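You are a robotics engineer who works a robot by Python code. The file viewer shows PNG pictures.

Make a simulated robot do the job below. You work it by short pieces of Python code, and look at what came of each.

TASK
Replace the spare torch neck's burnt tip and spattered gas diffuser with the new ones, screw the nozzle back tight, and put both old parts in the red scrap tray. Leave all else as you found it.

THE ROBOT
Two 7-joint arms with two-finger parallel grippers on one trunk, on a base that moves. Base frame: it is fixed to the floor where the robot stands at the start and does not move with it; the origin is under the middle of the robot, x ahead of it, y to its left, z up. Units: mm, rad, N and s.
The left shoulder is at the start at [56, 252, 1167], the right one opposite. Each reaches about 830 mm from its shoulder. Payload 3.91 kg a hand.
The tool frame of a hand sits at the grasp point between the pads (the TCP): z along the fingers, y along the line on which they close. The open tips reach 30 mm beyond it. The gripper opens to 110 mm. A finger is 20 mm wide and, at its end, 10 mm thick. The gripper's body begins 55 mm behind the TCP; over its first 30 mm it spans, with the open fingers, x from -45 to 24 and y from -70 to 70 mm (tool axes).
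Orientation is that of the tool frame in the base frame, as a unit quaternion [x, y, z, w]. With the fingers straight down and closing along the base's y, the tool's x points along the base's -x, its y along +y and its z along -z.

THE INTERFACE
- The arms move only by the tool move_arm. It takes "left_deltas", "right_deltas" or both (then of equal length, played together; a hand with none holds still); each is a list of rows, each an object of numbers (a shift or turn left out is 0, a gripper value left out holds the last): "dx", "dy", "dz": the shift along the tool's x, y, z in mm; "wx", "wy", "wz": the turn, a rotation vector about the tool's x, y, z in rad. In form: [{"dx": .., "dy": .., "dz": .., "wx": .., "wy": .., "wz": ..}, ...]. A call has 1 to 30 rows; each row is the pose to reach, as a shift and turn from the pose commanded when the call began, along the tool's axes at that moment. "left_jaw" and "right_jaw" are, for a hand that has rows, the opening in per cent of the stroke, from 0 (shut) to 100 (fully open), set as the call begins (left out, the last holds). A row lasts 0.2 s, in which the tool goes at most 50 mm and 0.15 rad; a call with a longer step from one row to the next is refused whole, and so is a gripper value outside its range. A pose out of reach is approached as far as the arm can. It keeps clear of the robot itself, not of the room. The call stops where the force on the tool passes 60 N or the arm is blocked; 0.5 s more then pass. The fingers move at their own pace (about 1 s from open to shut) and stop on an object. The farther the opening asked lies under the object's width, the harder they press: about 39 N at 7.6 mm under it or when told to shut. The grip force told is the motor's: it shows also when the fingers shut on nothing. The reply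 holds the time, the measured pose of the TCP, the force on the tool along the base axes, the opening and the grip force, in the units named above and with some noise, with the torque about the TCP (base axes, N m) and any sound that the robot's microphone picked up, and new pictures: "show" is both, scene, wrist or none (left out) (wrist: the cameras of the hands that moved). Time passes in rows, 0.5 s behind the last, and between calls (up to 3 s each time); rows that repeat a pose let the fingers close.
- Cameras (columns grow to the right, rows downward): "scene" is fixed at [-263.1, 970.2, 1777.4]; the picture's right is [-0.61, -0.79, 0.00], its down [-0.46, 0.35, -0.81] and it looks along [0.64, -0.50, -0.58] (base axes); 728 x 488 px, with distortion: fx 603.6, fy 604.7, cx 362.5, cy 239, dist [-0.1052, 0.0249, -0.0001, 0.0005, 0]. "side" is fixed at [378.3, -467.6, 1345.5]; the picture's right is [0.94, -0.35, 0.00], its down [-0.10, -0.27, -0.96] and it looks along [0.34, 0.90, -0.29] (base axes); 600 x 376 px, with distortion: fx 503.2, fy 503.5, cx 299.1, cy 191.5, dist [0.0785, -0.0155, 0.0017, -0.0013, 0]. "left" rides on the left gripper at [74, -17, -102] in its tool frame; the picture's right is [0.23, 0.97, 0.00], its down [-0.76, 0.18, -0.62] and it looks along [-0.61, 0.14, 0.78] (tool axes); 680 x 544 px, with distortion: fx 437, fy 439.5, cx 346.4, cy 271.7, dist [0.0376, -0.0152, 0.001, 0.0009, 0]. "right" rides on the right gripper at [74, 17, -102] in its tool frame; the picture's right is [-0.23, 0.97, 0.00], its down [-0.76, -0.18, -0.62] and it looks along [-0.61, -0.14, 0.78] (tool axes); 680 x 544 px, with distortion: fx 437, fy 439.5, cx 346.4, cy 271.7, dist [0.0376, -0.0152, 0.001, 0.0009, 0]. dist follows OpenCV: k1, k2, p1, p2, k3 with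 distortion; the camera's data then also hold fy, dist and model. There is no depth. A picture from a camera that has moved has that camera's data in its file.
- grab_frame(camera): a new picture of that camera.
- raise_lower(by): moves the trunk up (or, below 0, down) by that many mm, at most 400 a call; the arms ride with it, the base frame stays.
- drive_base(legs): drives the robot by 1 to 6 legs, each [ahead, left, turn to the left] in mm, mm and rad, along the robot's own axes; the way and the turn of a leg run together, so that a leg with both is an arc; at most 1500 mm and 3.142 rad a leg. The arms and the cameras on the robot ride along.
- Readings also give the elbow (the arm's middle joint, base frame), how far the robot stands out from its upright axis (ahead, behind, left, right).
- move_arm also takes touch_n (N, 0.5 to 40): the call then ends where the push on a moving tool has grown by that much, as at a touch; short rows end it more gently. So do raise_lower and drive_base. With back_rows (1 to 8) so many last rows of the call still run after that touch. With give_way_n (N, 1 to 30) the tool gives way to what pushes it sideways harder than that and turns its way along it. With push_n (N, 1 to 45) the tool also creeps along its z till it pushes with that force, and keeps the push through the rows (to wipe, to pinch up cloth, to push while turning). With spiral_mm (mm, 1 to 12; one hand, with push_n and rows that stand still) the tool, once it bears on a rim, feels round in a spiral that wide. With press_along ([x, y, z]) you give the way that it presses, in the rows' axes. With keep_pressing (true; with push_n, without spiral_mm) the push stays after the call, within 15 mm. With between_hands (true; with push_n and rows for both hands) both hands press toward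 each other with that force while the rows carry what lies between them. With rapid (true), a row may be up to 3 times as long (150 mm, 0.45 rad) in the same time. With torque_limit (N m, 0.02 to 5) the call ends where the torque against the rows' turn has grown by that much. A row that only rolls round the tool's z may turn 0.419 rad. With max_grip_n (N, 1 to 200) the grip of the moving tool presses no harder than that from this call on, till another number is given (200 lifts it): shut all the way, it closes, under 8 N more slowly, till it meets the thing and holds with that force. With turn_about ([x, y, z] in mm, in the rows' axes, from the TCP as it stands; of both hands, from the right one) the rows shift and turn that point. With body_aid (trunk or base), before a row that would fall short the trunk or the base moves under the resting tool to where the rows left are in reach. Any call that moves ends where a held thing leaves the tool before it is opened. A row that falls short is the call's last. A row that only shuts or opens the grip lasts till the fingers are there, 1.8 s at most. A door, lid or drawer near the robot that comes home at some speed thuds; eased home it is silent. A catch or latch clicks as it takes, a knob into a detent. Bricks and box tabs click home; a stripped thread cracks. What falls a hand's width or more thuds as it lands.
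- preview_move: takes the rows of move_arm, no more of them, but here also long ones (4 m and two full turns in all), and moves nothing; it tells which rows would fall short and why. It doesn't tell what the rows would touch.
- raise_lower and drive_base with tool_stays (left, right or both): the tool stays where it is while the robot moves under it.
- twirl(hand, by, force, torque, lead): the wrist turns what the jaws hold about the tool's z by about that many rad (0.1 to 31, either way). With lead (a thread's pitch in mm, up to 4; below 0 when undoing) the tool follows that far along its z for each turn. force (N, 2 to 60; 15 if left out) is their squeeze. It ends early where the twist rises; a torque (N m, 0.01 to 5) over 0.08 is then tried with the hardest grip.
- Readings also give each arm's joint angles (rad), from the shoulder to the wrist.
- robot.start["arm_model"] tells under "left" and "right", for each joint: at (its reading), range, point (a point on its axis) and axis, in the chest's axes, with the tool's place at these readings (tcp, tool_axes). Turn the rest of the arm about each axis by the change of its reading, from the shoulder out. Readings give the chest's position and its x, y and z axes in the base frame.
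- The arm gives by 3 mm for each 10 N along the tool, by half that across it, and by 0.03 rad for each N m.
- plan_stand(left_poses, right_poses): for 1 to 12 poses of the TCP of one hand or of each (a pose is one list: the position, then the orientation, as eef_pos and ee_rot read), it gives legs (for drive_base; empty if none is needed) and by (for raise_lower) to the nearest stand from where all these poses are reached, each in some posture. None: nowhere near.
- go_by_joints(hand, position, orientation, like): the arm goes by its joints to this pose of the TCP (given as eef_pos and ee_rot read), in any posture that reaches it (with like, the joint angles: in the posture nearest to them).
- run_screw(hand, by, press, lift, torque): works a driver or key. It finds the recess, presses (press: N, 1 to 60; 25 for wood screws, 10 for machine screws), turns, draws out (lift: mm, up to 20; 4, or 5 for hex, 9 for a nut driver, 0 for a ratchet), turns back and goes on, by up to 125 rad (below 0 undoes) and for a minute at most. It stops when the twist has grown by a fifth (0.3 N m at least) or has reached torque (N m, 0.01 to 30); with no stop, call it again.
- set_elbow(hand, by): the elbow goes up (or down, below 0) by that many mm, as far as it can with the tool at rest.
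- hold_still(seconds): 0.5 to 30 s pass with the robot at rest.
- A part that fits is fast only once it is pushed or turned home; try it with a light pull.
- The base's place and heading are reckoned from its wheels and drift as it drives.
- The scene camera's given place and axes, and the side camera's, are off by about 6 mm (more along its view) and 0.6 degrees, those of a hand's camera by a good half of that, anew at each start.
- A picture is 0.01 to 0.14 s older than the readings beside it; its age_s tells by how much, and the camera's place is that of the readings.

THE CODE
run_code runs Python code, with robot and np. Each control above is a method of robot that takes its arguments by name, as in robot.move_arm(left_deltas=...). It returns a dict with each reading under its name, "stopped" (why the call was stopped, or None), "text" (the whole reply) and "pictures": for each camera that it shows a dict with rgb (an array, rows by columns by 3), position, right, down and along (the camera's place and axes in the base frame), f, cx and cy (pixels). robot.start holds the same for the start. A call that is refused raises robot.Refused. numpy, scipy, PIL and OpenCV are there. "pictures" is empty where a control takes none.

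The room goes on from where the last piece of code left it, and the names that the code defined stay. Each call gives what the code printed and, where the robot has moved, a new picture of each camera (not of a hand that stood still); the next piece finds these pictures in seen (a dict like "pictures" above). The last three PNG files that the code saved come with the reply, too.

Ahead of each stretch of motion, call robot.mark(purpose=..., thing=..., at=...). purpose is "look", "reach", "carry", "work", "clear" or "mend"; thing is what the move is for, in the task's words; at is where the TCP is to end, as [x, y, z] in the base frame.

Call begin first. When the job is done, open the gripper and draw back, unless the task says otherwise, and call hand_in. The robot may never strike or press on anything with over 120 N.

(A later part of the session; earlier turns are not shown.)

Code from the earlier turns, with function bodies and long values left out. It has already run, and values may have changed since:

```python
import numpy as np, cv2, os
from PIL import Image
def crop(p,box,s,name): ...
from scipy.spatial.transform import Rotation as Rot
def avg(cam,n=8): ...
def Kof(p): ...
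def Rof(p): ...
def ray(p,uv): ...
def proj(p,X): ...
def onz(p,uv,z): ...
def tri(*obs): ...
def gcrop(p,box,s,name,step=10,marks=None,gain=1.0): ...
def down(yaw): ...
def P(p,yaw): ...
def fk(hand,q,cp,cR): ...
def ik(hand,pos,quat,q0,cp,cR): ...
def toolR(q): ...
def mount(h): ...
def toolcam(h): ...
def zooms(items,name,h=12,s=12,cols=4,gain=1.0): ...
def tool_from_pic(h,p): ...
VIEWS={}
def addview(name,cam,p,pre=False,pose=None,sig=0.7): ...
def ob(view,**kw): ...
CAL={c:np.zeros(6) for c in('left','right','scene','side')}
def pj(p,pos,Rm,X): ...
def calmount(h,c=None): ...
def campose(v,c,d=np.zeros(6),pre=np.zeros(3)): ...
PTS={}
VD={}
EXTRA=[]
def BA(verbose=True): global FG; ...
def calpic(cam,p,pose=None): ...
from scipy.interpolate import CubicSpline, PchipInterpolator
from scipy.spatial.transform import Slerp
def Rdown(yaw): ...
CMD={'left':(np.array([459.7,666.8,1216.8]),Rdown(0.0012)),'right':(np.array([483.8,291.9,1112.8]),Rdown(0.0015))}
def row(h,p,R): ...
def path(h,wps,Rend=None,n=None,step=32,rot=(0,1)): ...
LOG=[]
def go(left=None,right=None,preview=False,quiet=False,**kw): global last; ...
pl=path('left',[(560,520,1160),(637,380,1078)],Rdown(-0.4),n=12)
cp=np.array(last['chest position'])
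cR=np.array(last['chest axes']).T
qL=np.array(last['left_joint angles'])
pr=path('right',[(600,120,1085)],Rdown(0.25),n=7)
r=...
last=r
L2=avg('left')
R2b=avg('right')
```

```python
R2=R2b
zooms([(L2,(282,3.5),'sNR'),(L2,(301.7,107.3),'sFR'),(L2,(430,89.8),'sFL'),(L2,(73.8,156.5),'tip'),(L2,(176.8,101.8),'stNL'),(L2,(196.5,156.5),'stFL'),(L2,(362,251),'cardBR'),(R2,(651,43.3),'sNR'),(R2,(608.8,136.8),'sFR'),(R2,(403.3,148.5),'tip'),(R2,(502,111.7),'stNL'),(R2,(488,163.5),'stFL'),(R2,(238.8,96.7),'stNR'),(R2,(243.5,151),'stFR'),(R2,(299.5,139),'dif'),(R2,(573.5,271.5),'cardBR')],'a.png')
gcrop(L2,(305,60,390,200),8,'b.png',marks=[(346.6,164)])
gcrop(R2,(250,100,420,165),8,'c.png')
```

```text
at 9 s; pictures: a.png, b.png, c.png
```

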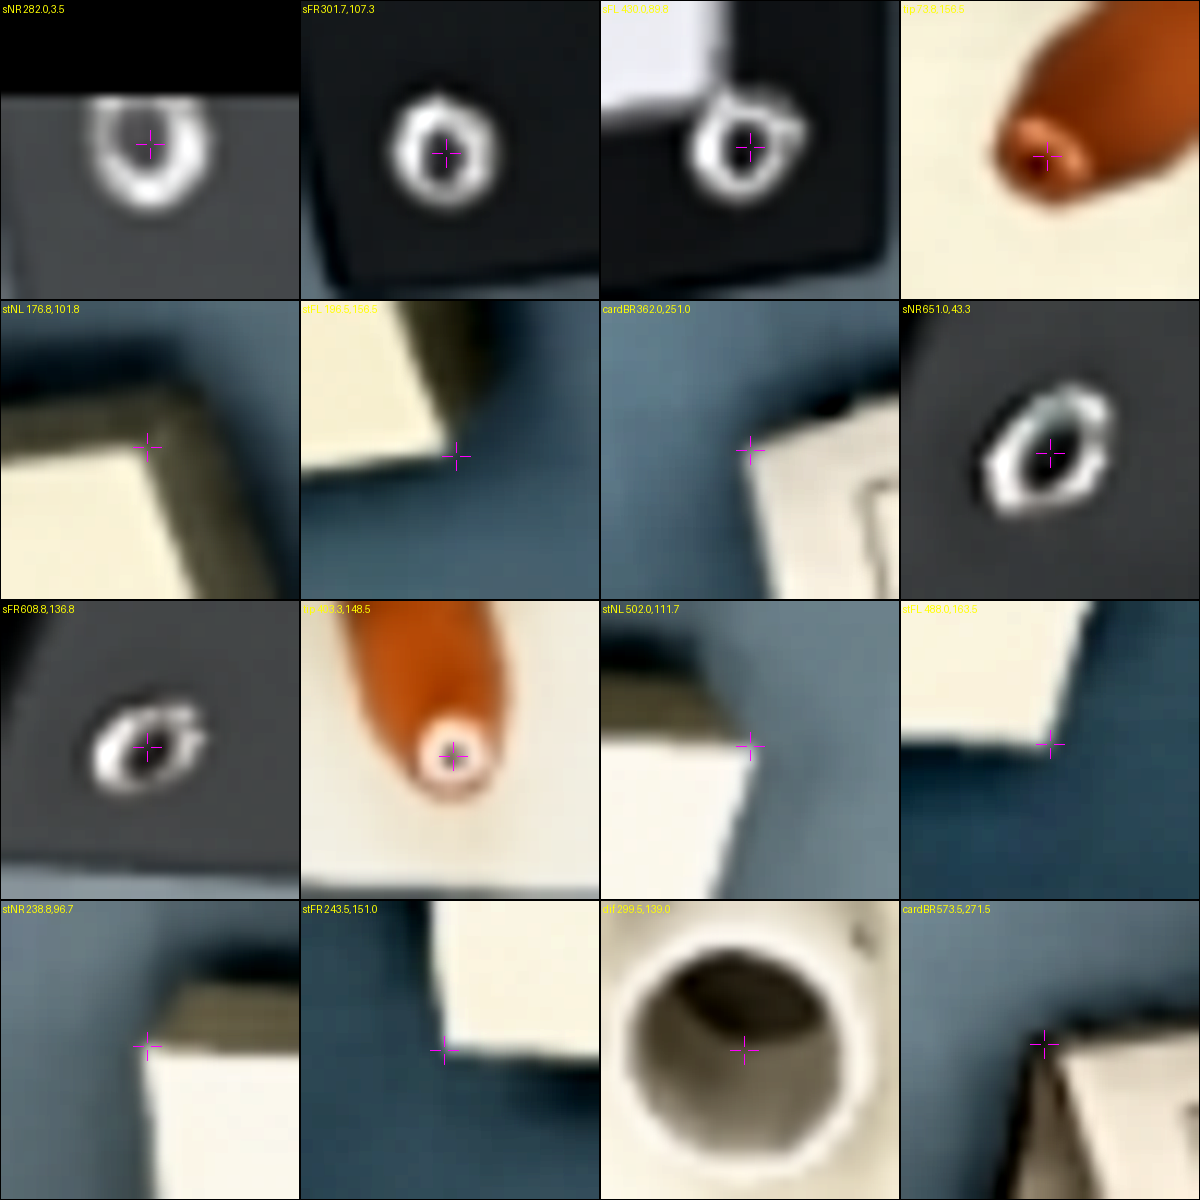

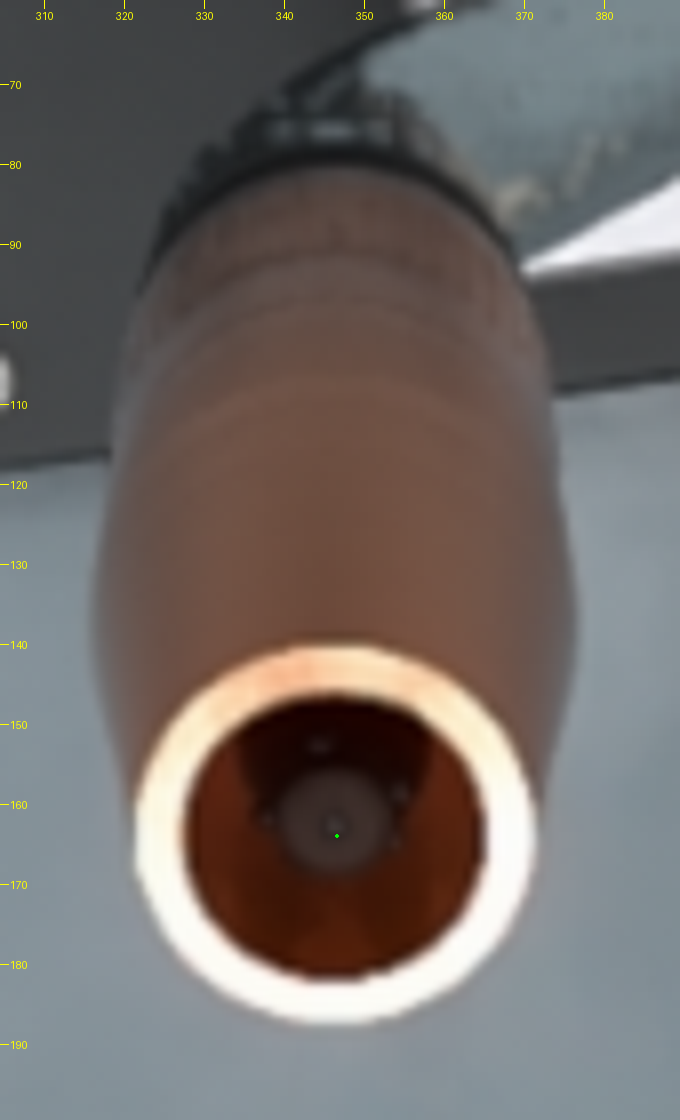

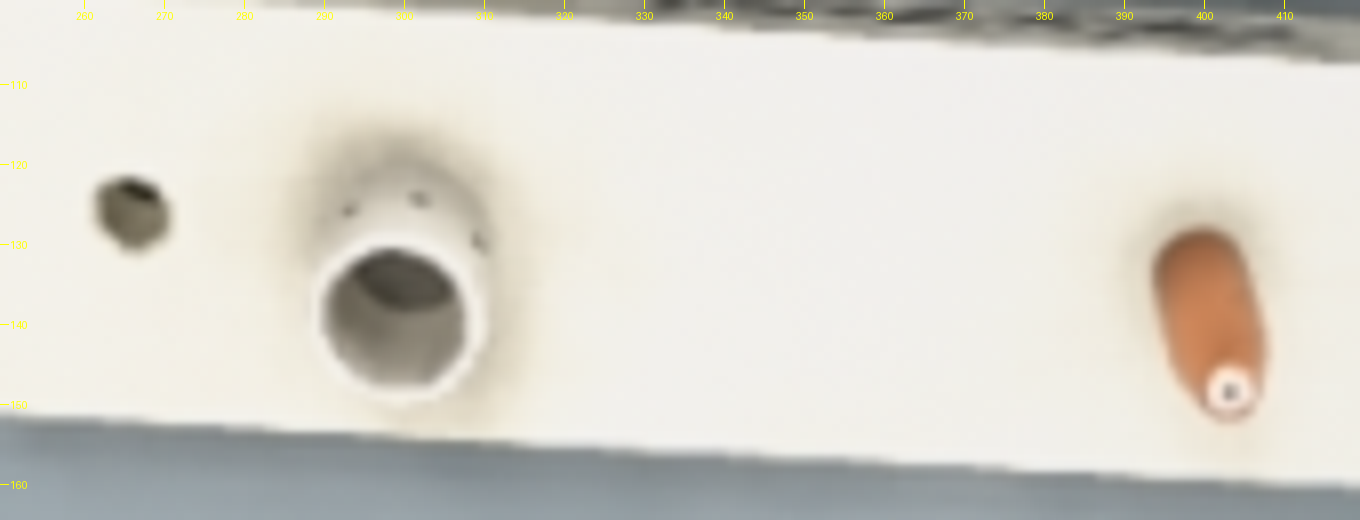

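```python
def fuse(h,r,p,wc=0.0):
    # tool pose from the reading and the picture's own camera place
    T1,Ra=tool_from_pic(h,p);T2=np.array(r[h+'_eef_pos']);Rb=toolR(r[h+'_ee_rot'])
    T=(T1+T2+wc*CMD[h][0])/(2+wc);R=Rot.from_matrix([Ra,Rb]).mean().as_matrix();print(h,'pic',T1.round(1),'read',T2,'cmd',CMD[h][0].round(1))
    return T,R
addview('L2','left',L2,pose=fuse('left',last,L2,1),sig=0.5);addview('R2','right',R2,pose=fuse('right',last,R2),sig=0.5)
ob('L2',sNR=(281.9,3.3),sFR=(301.6,107.4),sFL=(429.4,90.1),tip=(73.4,156.8),stNL=(176.5,101.9),stFL=(196,156.2),cardBR=(361.8,251),noz=(346.4,163.3))
ob('R2',sNR=(650.8,43.6),sFR=(608.8,137.1),tip=(403.3,148.5),stNL=(502.6,111.6),stFL=(487.9,164),stNR=(238.7,96.7),stFR=(243.7,151),cardBR=(574.3,271.8,1))
ob('sc',stNR=(432.6,254.5,.7),sFL=(296.5,311,1))
PTS['stFR']=onz(R2,(243.7,151),831)
EXTRA.append(lambda X:np.array([X['sNR'][2]-X['sFL'][2],X['stNL'][2]-X['stFR'][2],X['stNL'][2]-X['stNR'][2]])/0.4)
BA()
def vp(n):
    v=VIEWS[n];pos,Rm=campose(v,CAL[v['cam']],VD.get(n,np.zeros(6)));q=dict(v['p']);q.update(position=pos,right=Rm[0],down=Rm[1],along=Rm[2]);return q
def circ(c,r,n=24): a=np.linspace(0,2*np.pi,n,endpoint=False);return np.array(c)+np.c_[r*np.cos(a),r*np.sin(a),0*a]
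nz=PTS['noz']
for n,box in(('L2',(305,60,390,200)),('R1',(470,220,580,320))):
    m=np.vstack([circ(nz,10),circ(nz-[0,0,24],13),circ(nz-[0,0,72],13)])
    gcrop(VIEWS[n]['p'],box,8,n+'.png',marks=proj(vp(n),m))
```

```text
left pic [ 636.3  380.7 1081.1] read [ 636.8  379.3 1081.1] cmd [ 637.  380. 1082.]
right pic [ 602.4  121.1 1085.1] read [ 601.5  120.5 1085.8] cmd [ 600.  120. 1085.]
chi2 28.5 dof 86 fg [ 9.63 55.17 29.84] pre [1.106e+00 2.265e+00 1.000e-03]
left [-0.69  1.74  3.26] [0.12 0.21 0.1 ] +- [0.5 0.4 0.9]
right [-2.45 -2.86  0.04] [-0.27  0.11  0.29] +- [0.5 0.4 0.9]
scene [-0.27 -2.17  1.23] [-0.47 -0.33  0.06] +- [3.7 3.7 3.9]
side [-0.87  1.07  1.41] [ 0.37 -0.15  0.02] +- [3.4 3.3 3.9]
cardBL [736.  777.9 823.9] [1.7 1.3 2.1]
cardBR [817.2 365.2 823.9] [1.5 0.9 2.1]
cardTR [ 961.8  393.9 1084.7] [2.6 1.7 2.3]
noz [ 633.9  381.8 1023.2] [0.9 0.5 1.6]
sFL [672.8 439.2 829.8] [1.  0.8 1.6]
sFR [668.4 339.7 829.8] [0.9 0.7 1.6]
sNL [602.4 442.5 829.7] [1.  0.8 1.6]
sNR [598.8 342.5 829.8] [0.8 0.6 1.5]
stFL [691.7 243.7 832.6] [0.9 0.7 1.6]
stFR [683.   34.1 832.6] [1.  1.1 1.6]
stNL [647.4 245.6 832.6] [0.8 0.7 1.6]
stNR [638.8  36.1 832.6] [0.9 1.  1.6]
tip [666.  164.9 862.7] [0.8 0.7 1.5]
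trFL [919.6 215.8 848.7] [2.8 2.4 2.9]
trNL [813.8 219.6 850.2] [2.3 2.3 2.7]
[]
at 9 s; pictures: L2.png, R1.png
```

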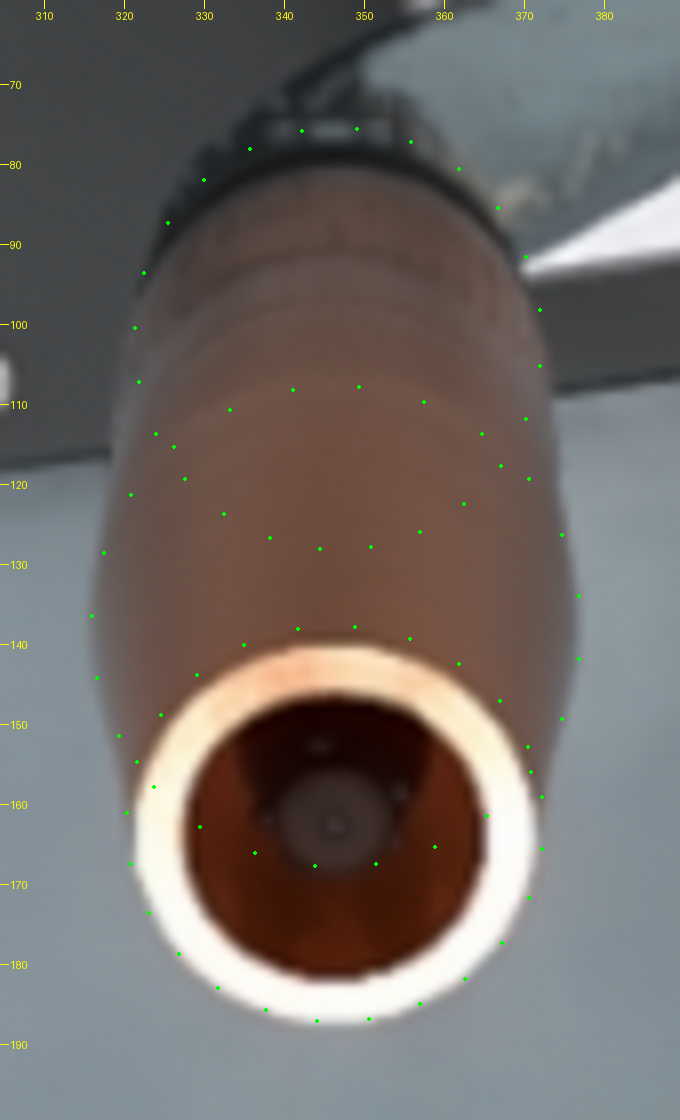

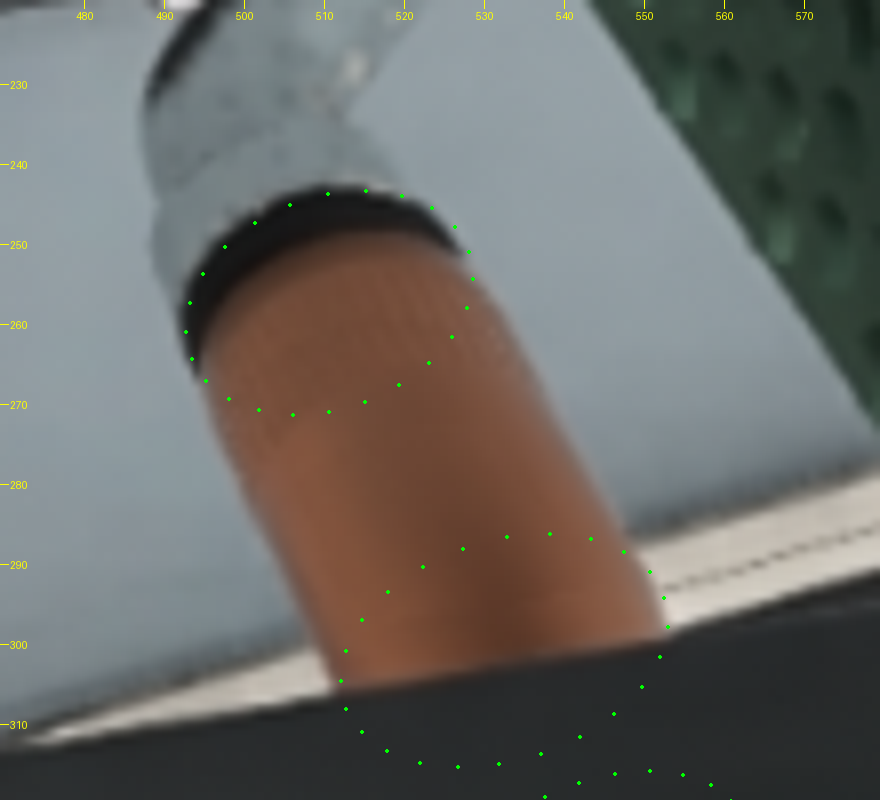

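```python
robot.mark(purpose='reach',thing='nozzle',at=[634.2,381.7,996])
pl=path('left',[(634.6,381.5,1055),(634.2,381.7,996)],n=6)
go(left=pl,left_jaw=36)
L3=avg('left')
T,Rt=fuse('left',last,L3,1)
q=calpic('left',L3,(T,Rt))
m=np.vstack([circ(nz,9.7),circ(nz-[0,0,24],13),circ(nz-[0,0,68],13)])
gcrop(L3,(200,100,480,360),4,'a.png',step=20,marks=proj(q,m))
```

```text
clock: 10.6
left_eef_pos: [634.5, 383.0, 996.2]
left_ee_rot: [0.199, 0.98, -0.001, 0.001]
left_contact_force: [0.4, 0.1, -0.2]
left_torque: [-0.07, -0.01, 0.02]
left_gripper_width: 39.4
left_finger_force: 0.1
left_joint angles: [1.937, 0.524, -1.492, 1.897, 1.559, -1.635, 0.972]
left_elbow: [540.3, 678.0, 1165.1]
right_eef_pos: [601.5, 120.4, 1085.9]
right_ee_rot: [-0.125, 0.992, 0.001, 0.003]
right_contact_force: [0.1, 0.0, 0.0]
right_torque: [-0.01, 0.02, -0.02]
right_gripper_width: 49.3
right_finger_force: 0.0
right_joint angles: [2.068, 0.724, -1.36, 2.047, 1.761, -1.777, 1.101]
right_elbow: [508.9, -164.7, 1209.7]
left joints allow a turn about the tool's z of: [3.84, -1.92]
trunk travel left (down, up): [-432.0, 82.0]
robot x, y, heading: [187.0, 285.8, 0.001]
stands out: [495.0, 280.0, 454.0, 519.0]
chest position: [221.0, 284.9, 1181.1]
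chest axes: [[0.9209, 0.0014, -0.3898], [-0.0015, 1.0, 0.0001], [0.3898, 0.0005, 0.9209]]
left meas-cmd [0.3 1.3 0.2] [-0.0024 -0.0016 -0.0007]
left pic [632.9 383.9 994.8] read [634.5 383.  996.2] cmd [634.2 381.7 996. ]
at 11 s; pictures: scene, left, side, a.png
```

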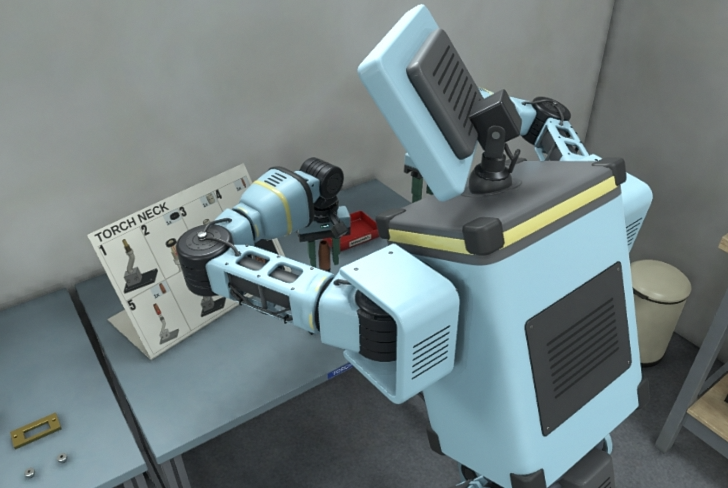

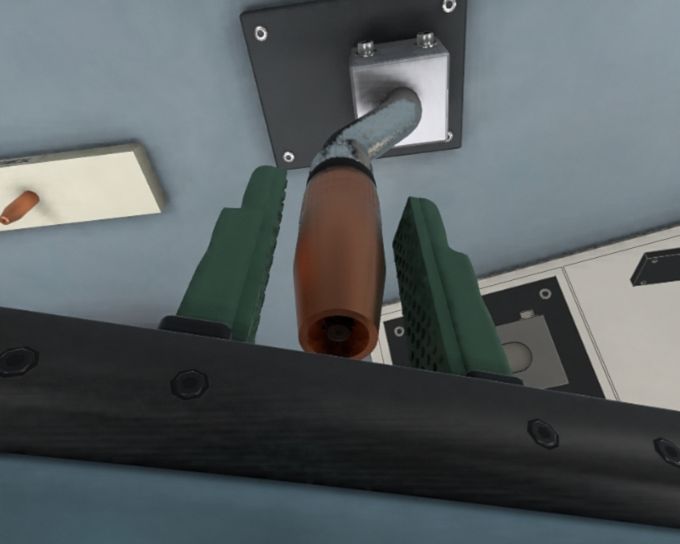

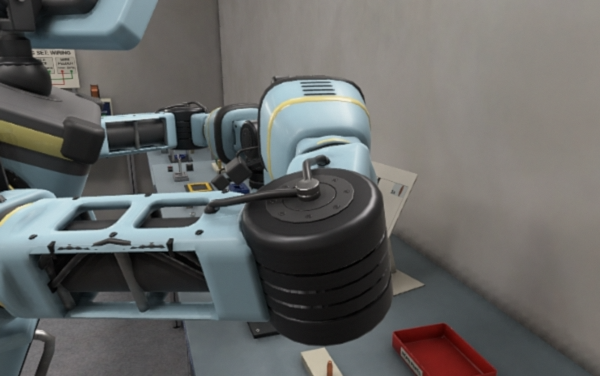

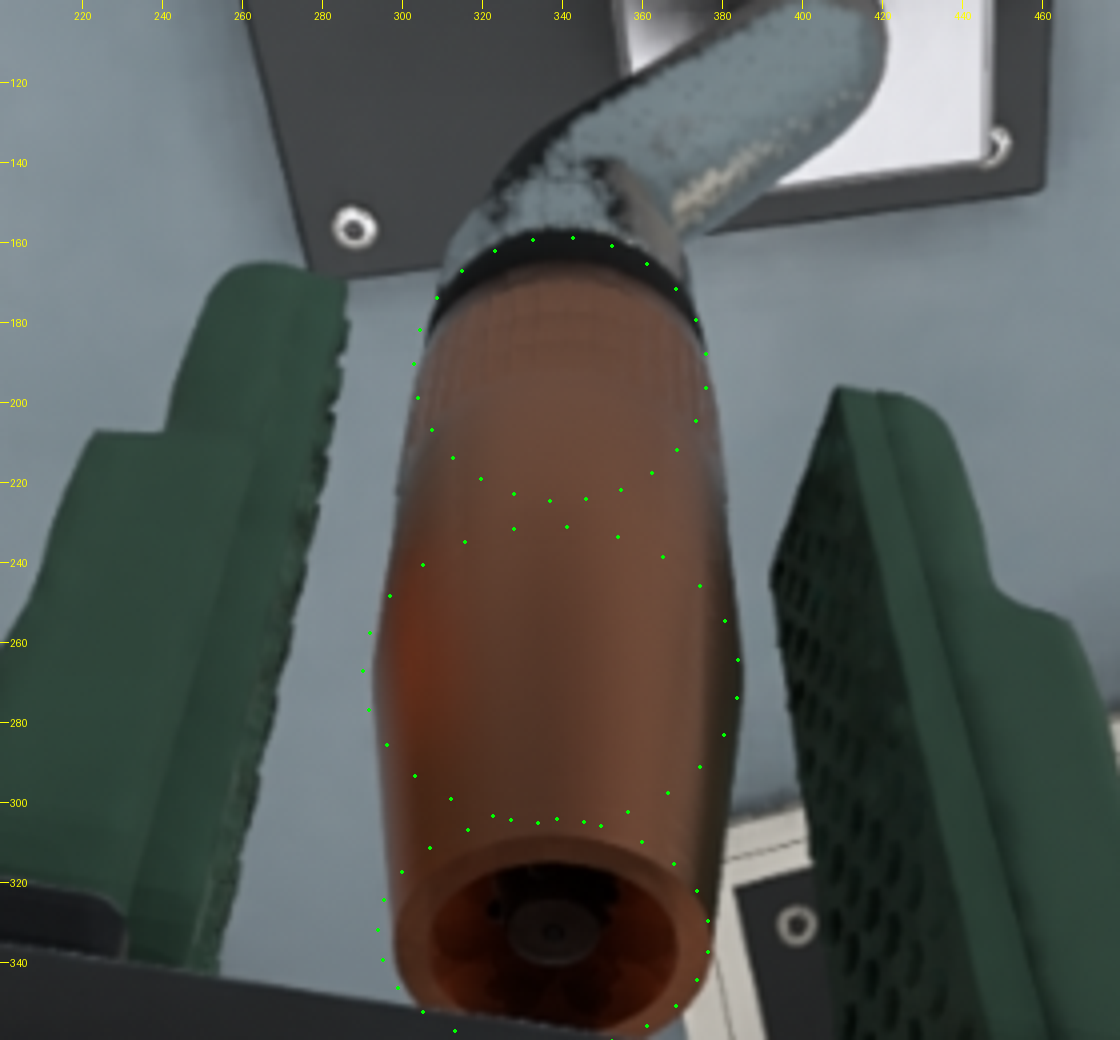

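```python
def subpix_ring(p,uv,r=4):
    # centre of the dark socket within a bright screw head
    g=p['rgb'].astype(float).mean(2);u,v=np.round(uv).astype(int);best=None
    from scipy.ndimage import map_coordinates
    a=np.linspace(0,2*np.pi,24,endpoint=False)
    for du in np.arange(-2,2.01,.1):
        for dv in np.arange(-2,2.01,.1):
            c=np.array([uv[0]+du,uv[1]+dv])
            f=lambda rr:np.sqrt(map_coordinates(g,[c[1]+rr*np.sin(a),c[0]+rr*np.cos(a)],order=1,mode='nearest')).mean()
            s=f(r)-f(r*.45)
            if best is None or s>best[0]: best=(s,c)
    return tuple(best[1].round(1))
it=[(L3,subpix_ring(L3,(261,33),4.5),'sNR'),(L3,subpix_ring(L3,(288,156.8),4),'sFR'),(L3,subpix_ring(L3,(449,4.5),4.5),'sNL'),(L3,(132,150),'stNL'),(L3,(160,212),'stFL'),(L3,(3.5,220),'tip')]
zooms(it,'a.png')
addview('L3','left',L3,pose=(T,Rt),sig=0.5)
ob('L3',sNR=it[0][1],sFR=it[1][1],sNL=it[2][1],noz=(337.8,334.6,0.7))
BA()
v=VIEWS['L3'];d=VD['L3'];Tt=v['pose'][0]+d[:3];Rtt=Rot.from_rotvec(d[3:]).as_matrix()@v['pose'][1]
print('tool',Tt,'noz in tool',Rtt.T@(PTS['noz']-Tt))
```

```text
chi2 31.1 dof 94 fg [ 9.63 55.18 29.82] pre [1.024e+00 2.452e+00 1.000e-03]
left [-0.64  1.63  3.26] [0.09 0.19 0.07] +- [0.5 0.4 0.9]
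right [-2.34 -2.86  0.06] [-0.28  0.06  0.29] +- [0.5 0.4 0.9]
scene [-0.33 -1.71  0.97] [-0.47 -0.35  0.05] +- [3.7 3.7 3.8]
side [-0.63  1.38  0.83] [ 0.38 -0.18  0.02] +- [3.4 3.2 3.8]
cardBL [736.4 778.2 823.9] [1.7 1.2 1.9]
cardBR [817.6 365.4 823.8] [1.4 0.7 1.9]
cardTR [ 962.1  394.  1084.7] [2.5 1.7 2.1]
noz [ 634.3  381.9 1022.7] [0.7 0.4 1.2]
sFL [673.1 439.4 829.6] [0.9 0.7 1.4]
sFR [668.9 339.8 829.7] [0.8 0.5 1.4]
sNL [603.2 442.7 829.6] [0.7 0.6 1.4]
sNR [599.1 342.7 829.7] [0.7 0.5 1.3]
stFL [692.1 243.8 832.5] [0.8 0.6 1.4]
stFR [683.3  34.1 832.4] [1.  0.9 1.4]
stNL [647.8 245.7 832.4] [0.7 0.6 1.4]
stNR [639.1  36.1 832.4] [0.8 0.9 1.4]
tip [666.3 164.9 862.6] [0.7 0.6 1.4]
trFL [919.9 215.9 848.6] [2.7 2.4 2.8]
trNL [814.1 219.8 850.1] [2.3 2.3 2.5]
[]
tool [633.63937408 382.65483265 995.62986754] noz in tool [ -0.89677073  -0.41769166 -27.06051993]
at 11 s; pictures: a.png
```

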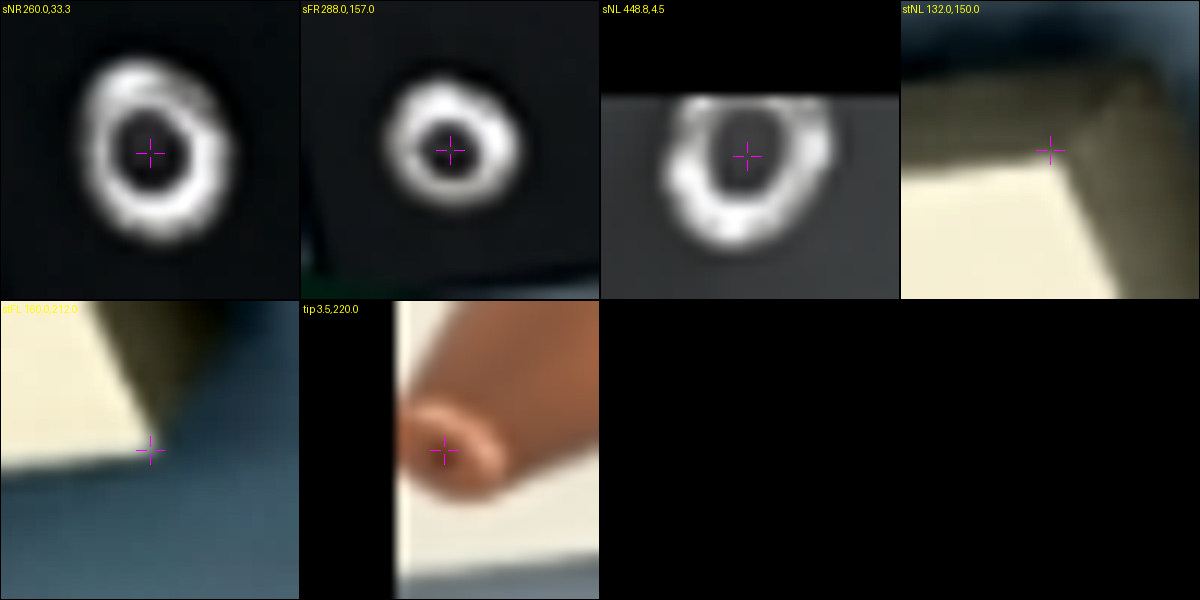

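```python
ob('L3',sNL=(448.4,3.6,.7),stNL=(132.7,150.8),stFL=(160.6,212.5),tip=(3.4,220.4,.7))
robot.mark(purpose='reach',thing='nozzle',at=[634.8,381.0,996])
pl=path('left',[(634.8,381.0,996)],n=4)
go(left=pl+[pl[-1]]*2,left_jaw=0,max_grip_n=30)
L4=avg('left',4)
gcrop(L4,(200,100,480,360),4,'a.png',step=20)
```

```text
clock: 12.5
left_eef_pos: [635.4, 382.2, 996.2]
left_ee_rot: [0.198, 0.98, -0.001, 0.001]
left_contact_force: [-0.8, 0.6, 0.0]
left_mean force: [-0.05, 0.26, 0.08]
left_torque: [0.11, 0.0, 0.04]
left_gripper_width: 25.6
left_finger_force: 26.7
left_joint angles: [1.951, 0.52, -1.511, 1.892, 1.567, -1.621, 0.97]
left_elbow: [542.0, 674.5, 1170.9]
right_eef_pos: [601.5, 120.5, 1085.8]
right_ee_rot: [-0.125, 0.992, 0.001, 0.002]
right_contact_force: [0.6, -0.8, 0.3]
right_mean force: [-0.28, 0.0, -0.21]
right_torque: [0.0, -0.03, 0.02]
right_gripper_width: 49.3
right_finger_force: 0.0
right_joint angles: [2.066, 0.724, -1.361, 2.047, 1.761, -1.777, 1.101]
right_elbow: [508.9, -164.7, 1209.7]
left joints allow a turn about the tool's z of: [3.84, -1.92]
trunk travel left (down, up): [-432.0, 82.0]
robot x, y, heading: [187.0, 285.8, 0.001]
stands out: [496.0, 280.0, 453.0, 519.0]
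chest position: [221.0, 284.9, 1181.3]
chest axes: [[0.921, 0.0014, -0.3895], [-0.0015, 1.0, 0.0], [0.3895, 0.0006, 0.921]]
left meas-cmd [0.6 1.2 0.2] [-0.0024 -0.0016  0.0013]
at 13 s; pictures: scene, left, side, a.png
```

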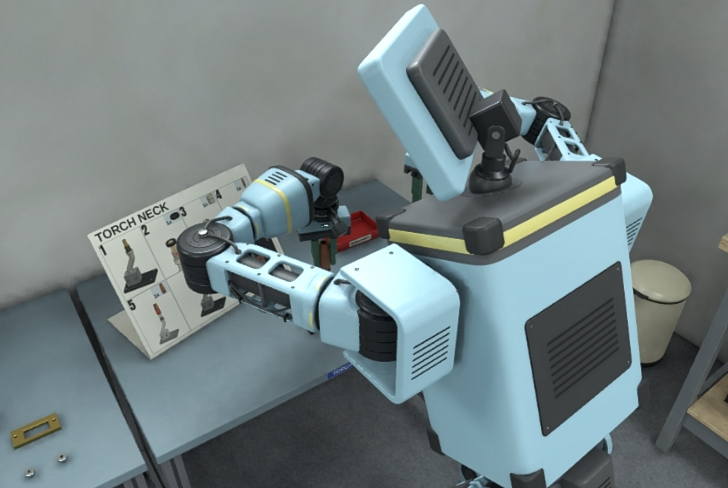

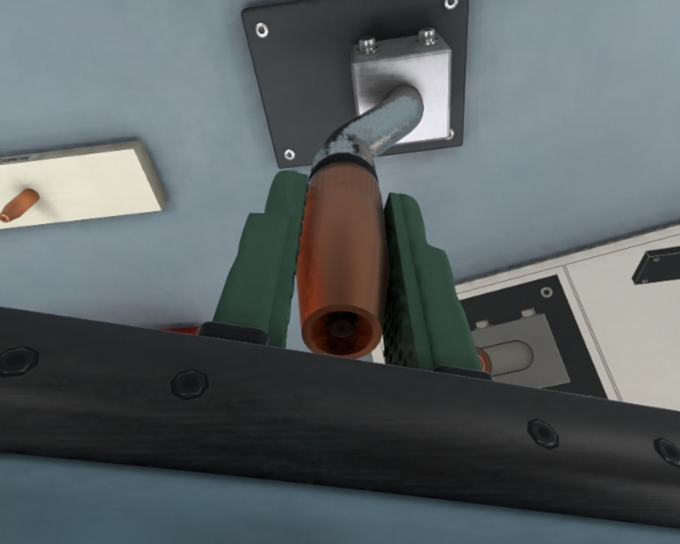

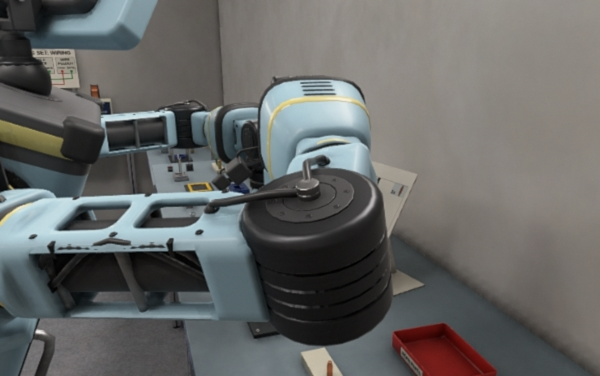

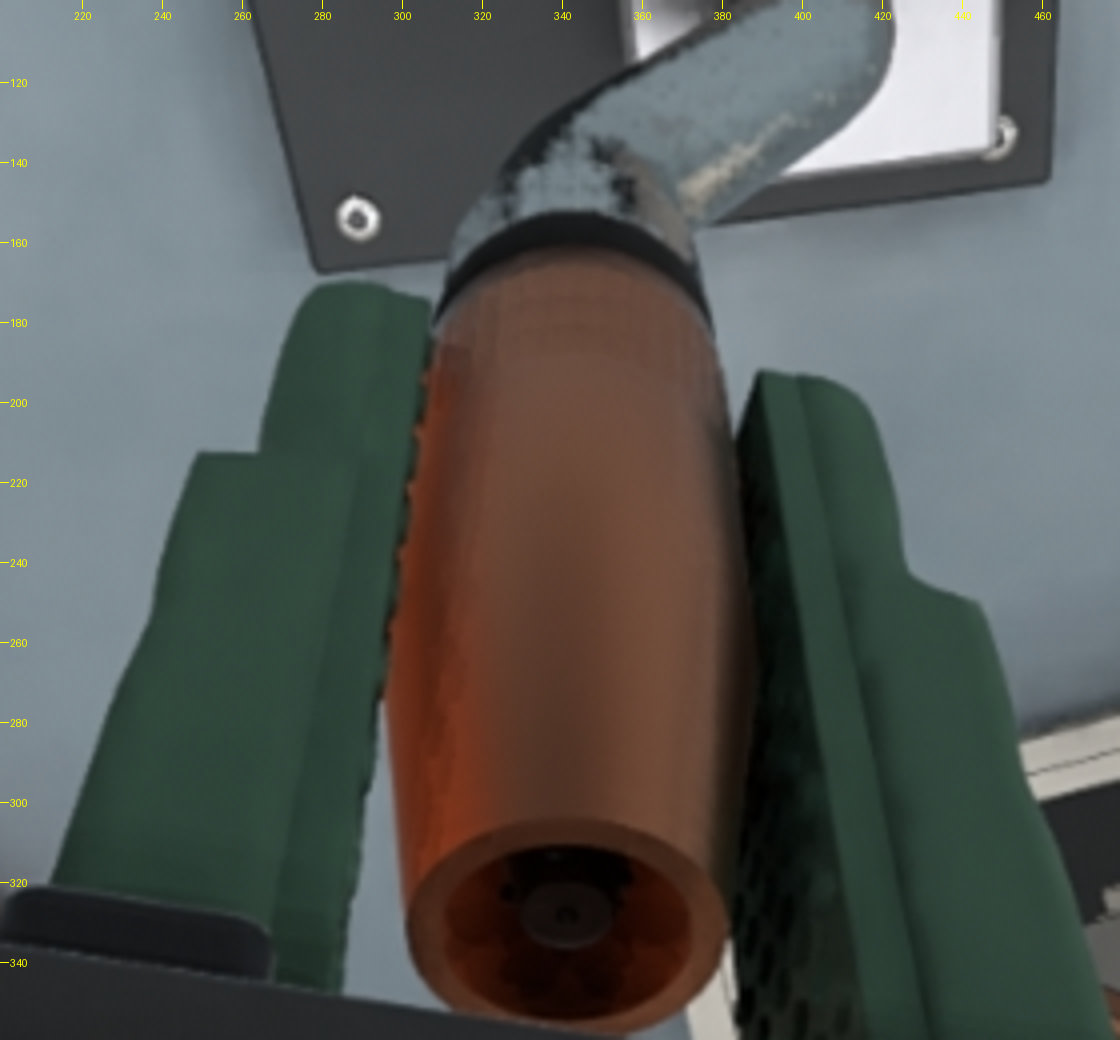

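```python
robot.mark(purpose='work',thing='nozzle',at=[634.8,381.0,998])
r=robot.twirl(hand='left',by=-6.28,force=30,torque=1.5,lead=-1.5);print(r['text']);last=r
L5=avg('left',4)
gcrop(L5,(200,100,480,360),4,'a.png',step=20)
```

```text
clock: 42.4
left_eef_pos: [633.7, 382.1, 998.1]
left_ee_rot: [0.204, 0.979, -0.001, 0.005]
left_contact_force: [0.8, 0.1, 0.6]
left_mean force: [0.09, -0.18, 0.25]
left_torque: [-0.02, -0.01, -0.03]
left_gripper_width: 40.4
left_finger_force: 0.0
left_joint angles: [1.745, 0.487, -1.255, 1.897, 1.435, -1.822, 0.948]
left_elbow: [542.2, 670.2, 1112.1]
right_eef_pos: [601.5, 120.5, 1085.8]
right_ee_rot: [-0.125, 0.992, 0.001, 0.002]
right_contact_force: [0.8, 0.1, 0.0]
right_mean force: [-0.02, 0.0, -0.12]
right_torque: [-0.02, 0.01, -0.01]
right_gripper_width: 49.3
right_finger_force: 0.1
right_joint angles: [2.068, 0.724, -1.36, 2.047, 1.761, -1.777, 1.101]
right_elbow: [508.9, -164.7, 1209.7]
trunk travel left (down, up): [-434.0, 81.0]
robot x, y, heading: [187.0, 285.8, 0.001]
stands out: [495.0, 280.0, 451.0, 519.0]
chest position: [221.2, 284.9, 1180.9]
chest axes: [[0.9207, 0.0014, -0.3903], [-0.0015, 1.0, 0.0], [0.3903, 0.0006, 0.9207]]
fingers rolled: -6.283
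strokes: 4
at 42 s; pictures: scene, left, side, a.png
```

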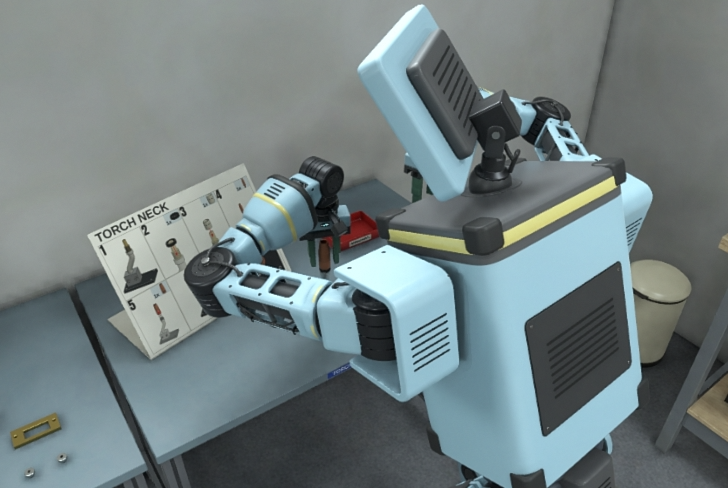

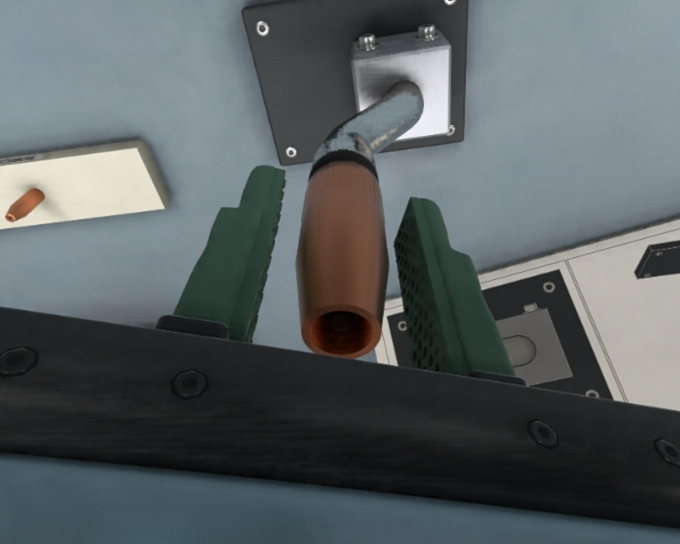

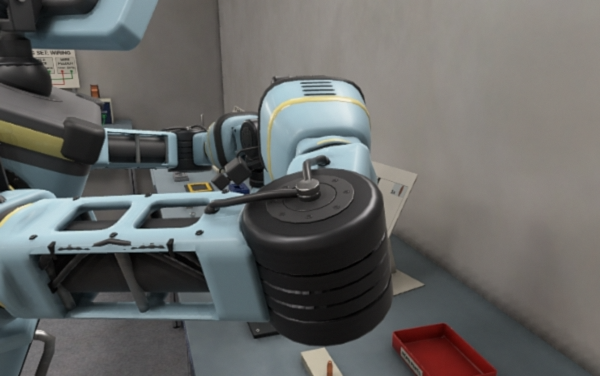

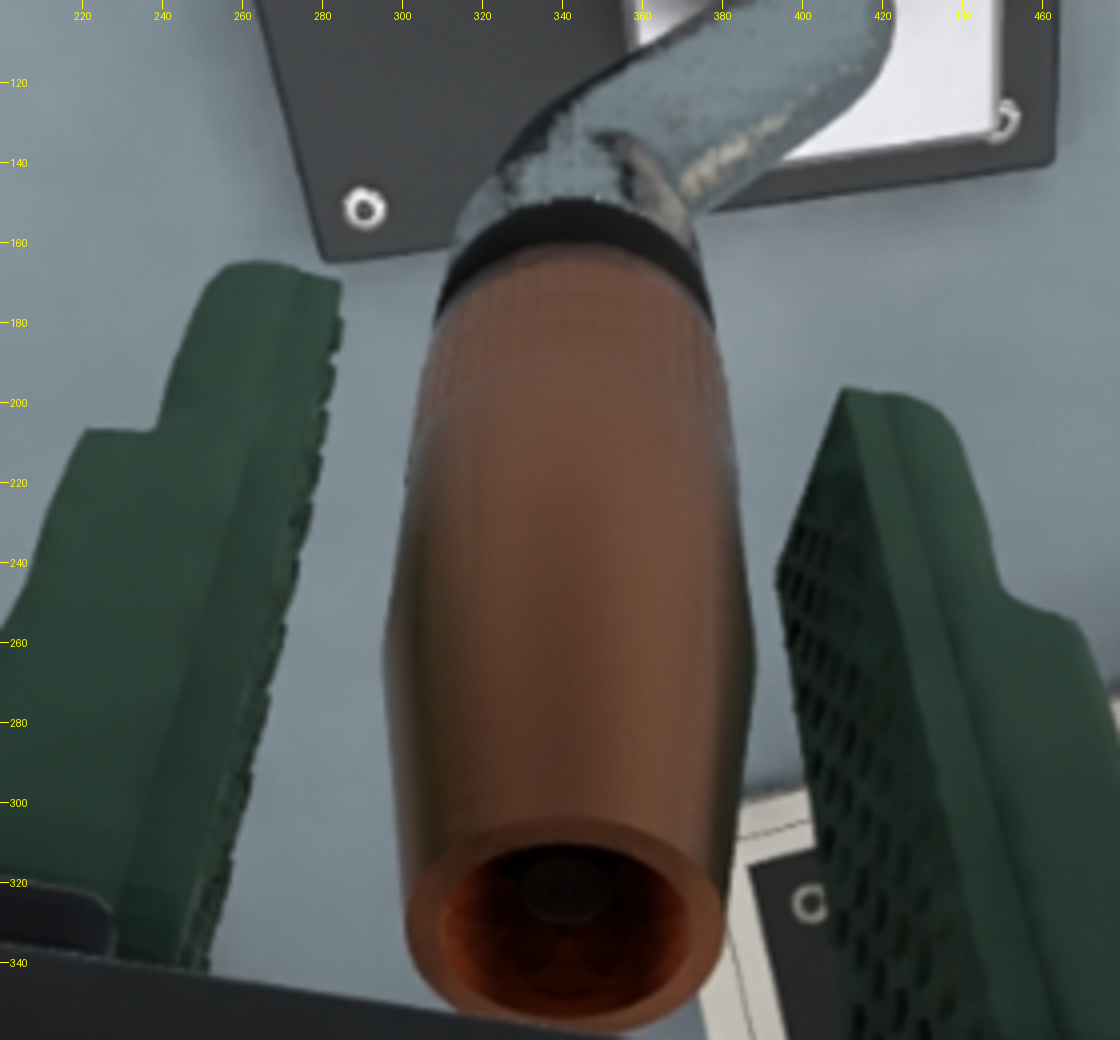

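```python
robot.mark(purpose='work',thing='nozzle',at=[634.8,381.0,1004])
r=robot.twirl(hand='left',by=-25,force=20,torque=1.0,lead=-2.0);print(r['text']);last=r
L6=avg('left',4)
gcrop(L6,(200,100,480,360),4,'a.png',step=20)
```

```text
clock: 97.3
left_eef_pos: [634.9, 381.9, 1006.5]
left_ee_rot: [-0.623, 0.783, -0.009, 0.004]
left_contact_force: [0.0, 0.4, -0.6]
left_torque: [0.0, -0.01, -0.01]
left_gripper_width: 25.5
left_finger_force: 18.5
left_joint angles: [1.637, 0.449, -1.1, 1.909, 1.356, -1.948, 2.684]
left_elbow: [538.8, 659.3, 1082.3]
right_eef_pos: [601.5, 120.5, 1086.0]
right_ee_rot: [-0.125, 0.992, 0.001, 0.003]
right_contact_force: [-0.7, 0.3, -0.4]
right_torque: [0.01, 0.0, 0.0]
right_gripper_width: 49.3
right_finger_force: 0.0
right_joint angles: [2.07, 0.724, -1.358, 2.047, 1.763, -1.778, 1.101]
right_elbow: [508.9, -164.7, 1209.7]
trunk travel left (down, up): [-434.0, 80.0]
robot x, y, heading: [187.0, 285.8, 0.001]
stands out: [507.0, 280.0, 444.0, 519.0]
chest position: [222.6, 285.2, 1181.5]
chest axes: [[0.9203, 0.0014, -0.3913], [-0.0015, 1.0, 0.0], [0.3913, 0.0006, 0.9203]]
fingers rolled: -14.312
strokes: 6
stopped: it has come off its thread and is still held
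at 97 s; pictures: scene, left, side, a.png
```

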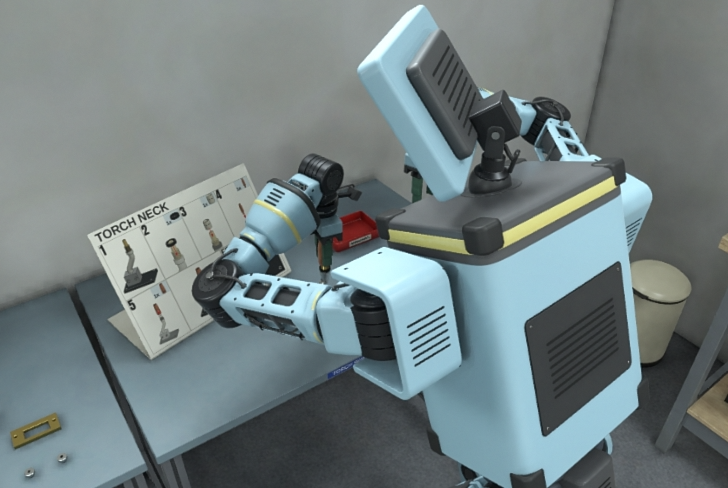

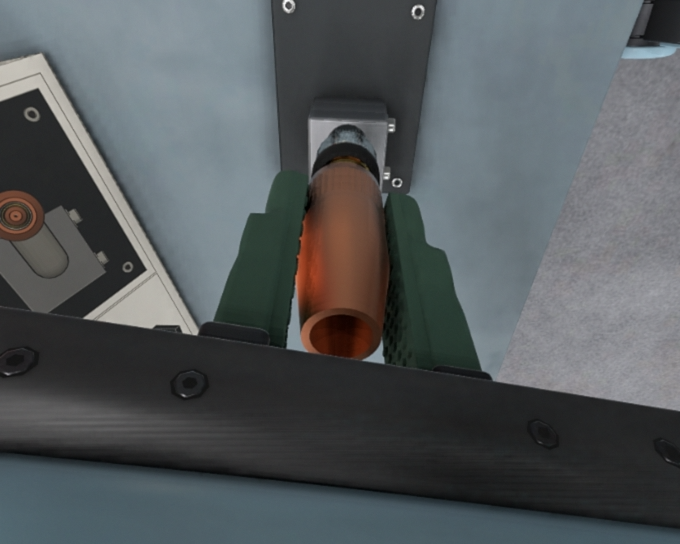

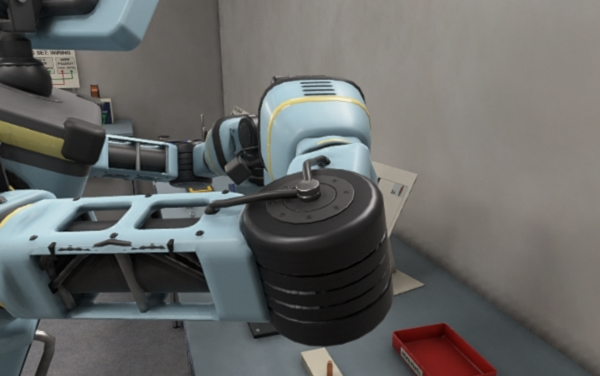

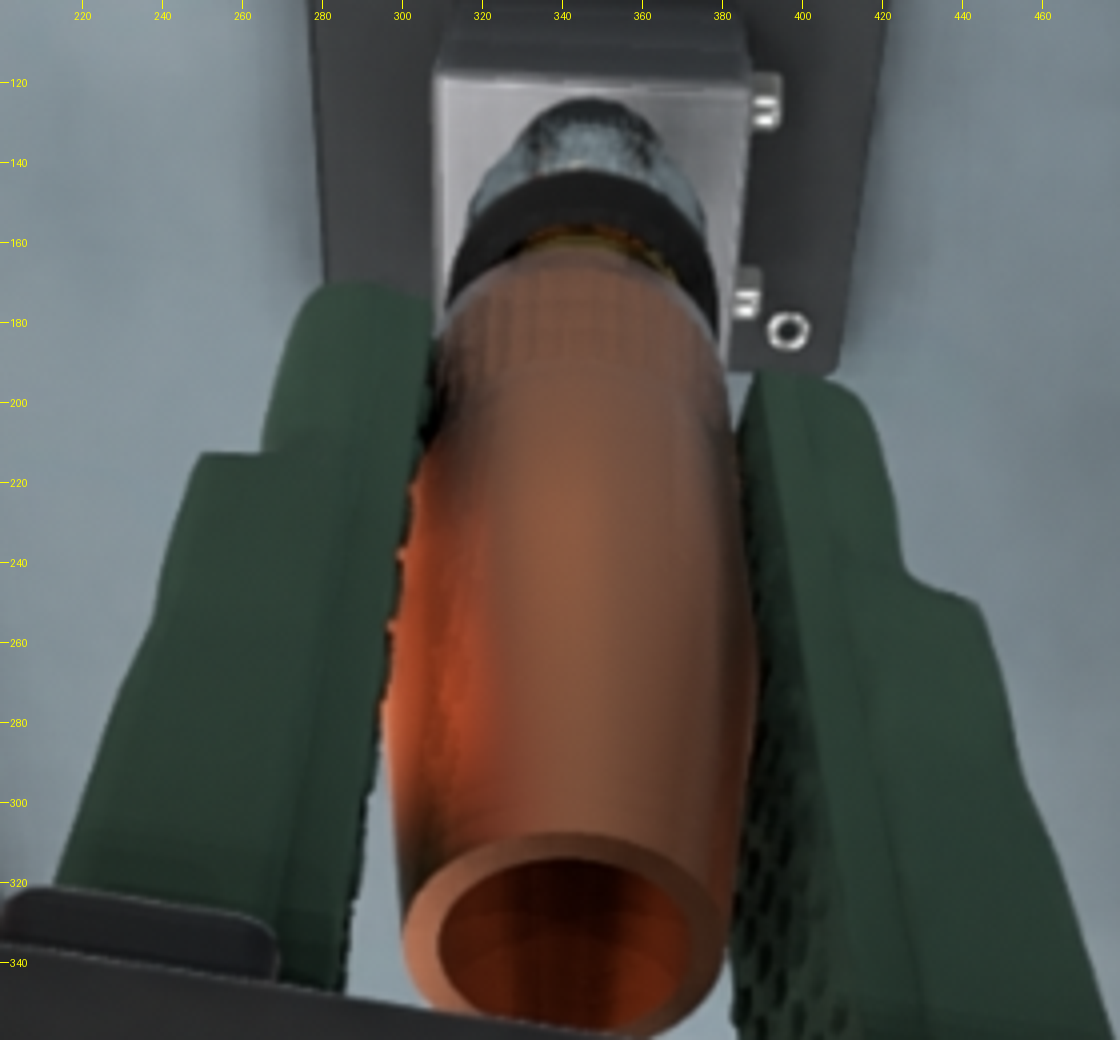

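```python
T,Rt=fuse('left',last,L6)
print(Rot.from_matrix(Rt@Rdown(0).T).as_rotvec(), Rt[:,2])
NOZ_OFF=(T.copy(),Rt.copy())
CMD['left']=(T.copy(),Rt.copy())
lift=[(T+[0,0,z],Rt) for z in (4,11,21,33,46,59,70,78)]
go(left=lift+[(T+[0,20,84],Rt),(T+[-10,60,84],Rt),(T+[-20,100,80],Rt),(T+[-30,150,70],Rt),(T+[-40,200,60],Rt),(T+[-45,240,55],Rt)],preview=True)
```

```text
left pic [ 633.9  382.3 1006.3] read [ 634.9  381.9 1006.5] cmd [634.8 381.  996. ]
[-0.02186025 -0.00843003  1.34351636] [ 0.01871663 -0.01099029 -0.99976442]
every row is in reach
at 97 s; pictures: scene, side
```

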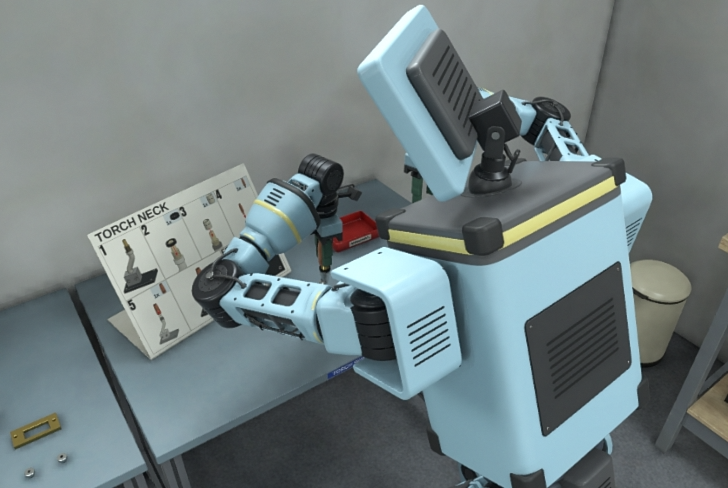

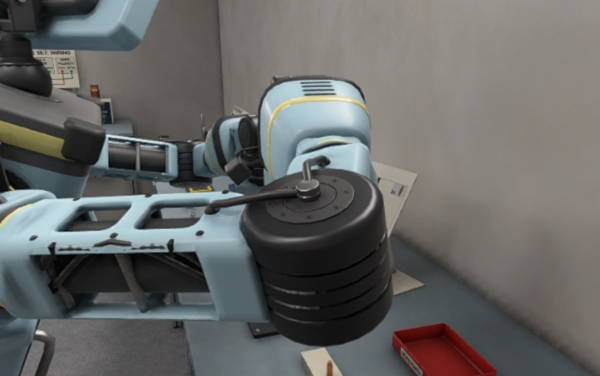

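```python
yawL=1.3435
Rh=Slerp([0,1],Rot.from_matrix([Rt,Rdown(yawL)]))(0.4).as_matrix()
CMD['left']=(T.copy(),Rh)
robot.mark(purpose='carry',thing='nozzle',at=[634.4,382.1,1084])
lift=[(T+[0,0,z],Rh) for z in (4,11,21,33,46,59,70,78)]
go(left=lift)
L7=avg('left',4)
gcrop(L7,(200,20,480,360),3.5,'a.png',step=20)
T7,R7=fuse('left',last,L7);print(R7[:,2])
```

```text
clock: 99.4
left_eef_pos: [634.5, 384.2, 1085.9]
left_ee_rot: [-0.622, 0.783, -0.011, 0.004]
left_contact_force: [-0.9, -0.1, -0.7]
left_torque: [0.0, 0.01, -0.04]
left_gripper_width: 25.4
left_finger_force: 30.6
left_joint angles: [2.021, 0.501, -1.321, 1.864, 1.676, -1.805, 2.719]
left_elbow: [545.9, 672.1, 1198.4]
right_eef_pos: [601.5, 120.4, 1086.0]
right_ee_rot: [-0.125, 0.992, 0.001, 0.003]
right_contact_force: [0.3, -0.2, -0.4]
right_torque: [0.0, -0.02, 0.01]
right_gripper_width: 49.3
right_finger_force: 0.0
right_joint angles: [2.07, 0.724, -1.36, 2.047, 1.763, -1.778, 1.101]
right_elbow: [508.9, -164.7, 1209.7]
left joints allow a turn about the tool's z of: [5.585, -0.175]
trunk travel left (down, up): [-434.0, 80.0]
robot x, y, heading: [187.0, 285.8, 0.001]
stands out: [506.0, 280.0, 453.0, 519.0]
chest position: [222.5, 285.1, 1181.8]
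chest axes: [[0.9205, 0.0014, -0.3907], [-0.0015, 1.0, 0.0], [0.3907, 0.0006, 0.9205]]
left meas-cmd [0.1 2.1 1.5] [-0.0056 -0.0087 -0.0009]
left pic [ 633.3  383.5 1084.6] read [ 634.5  384.2 1085.9] cmd [ 634.4  382.1 1084.4]
[ 0.02009203 -0.01213552 -0.99972448]
at 99 s; pictures: scene, left, side, a.png
```

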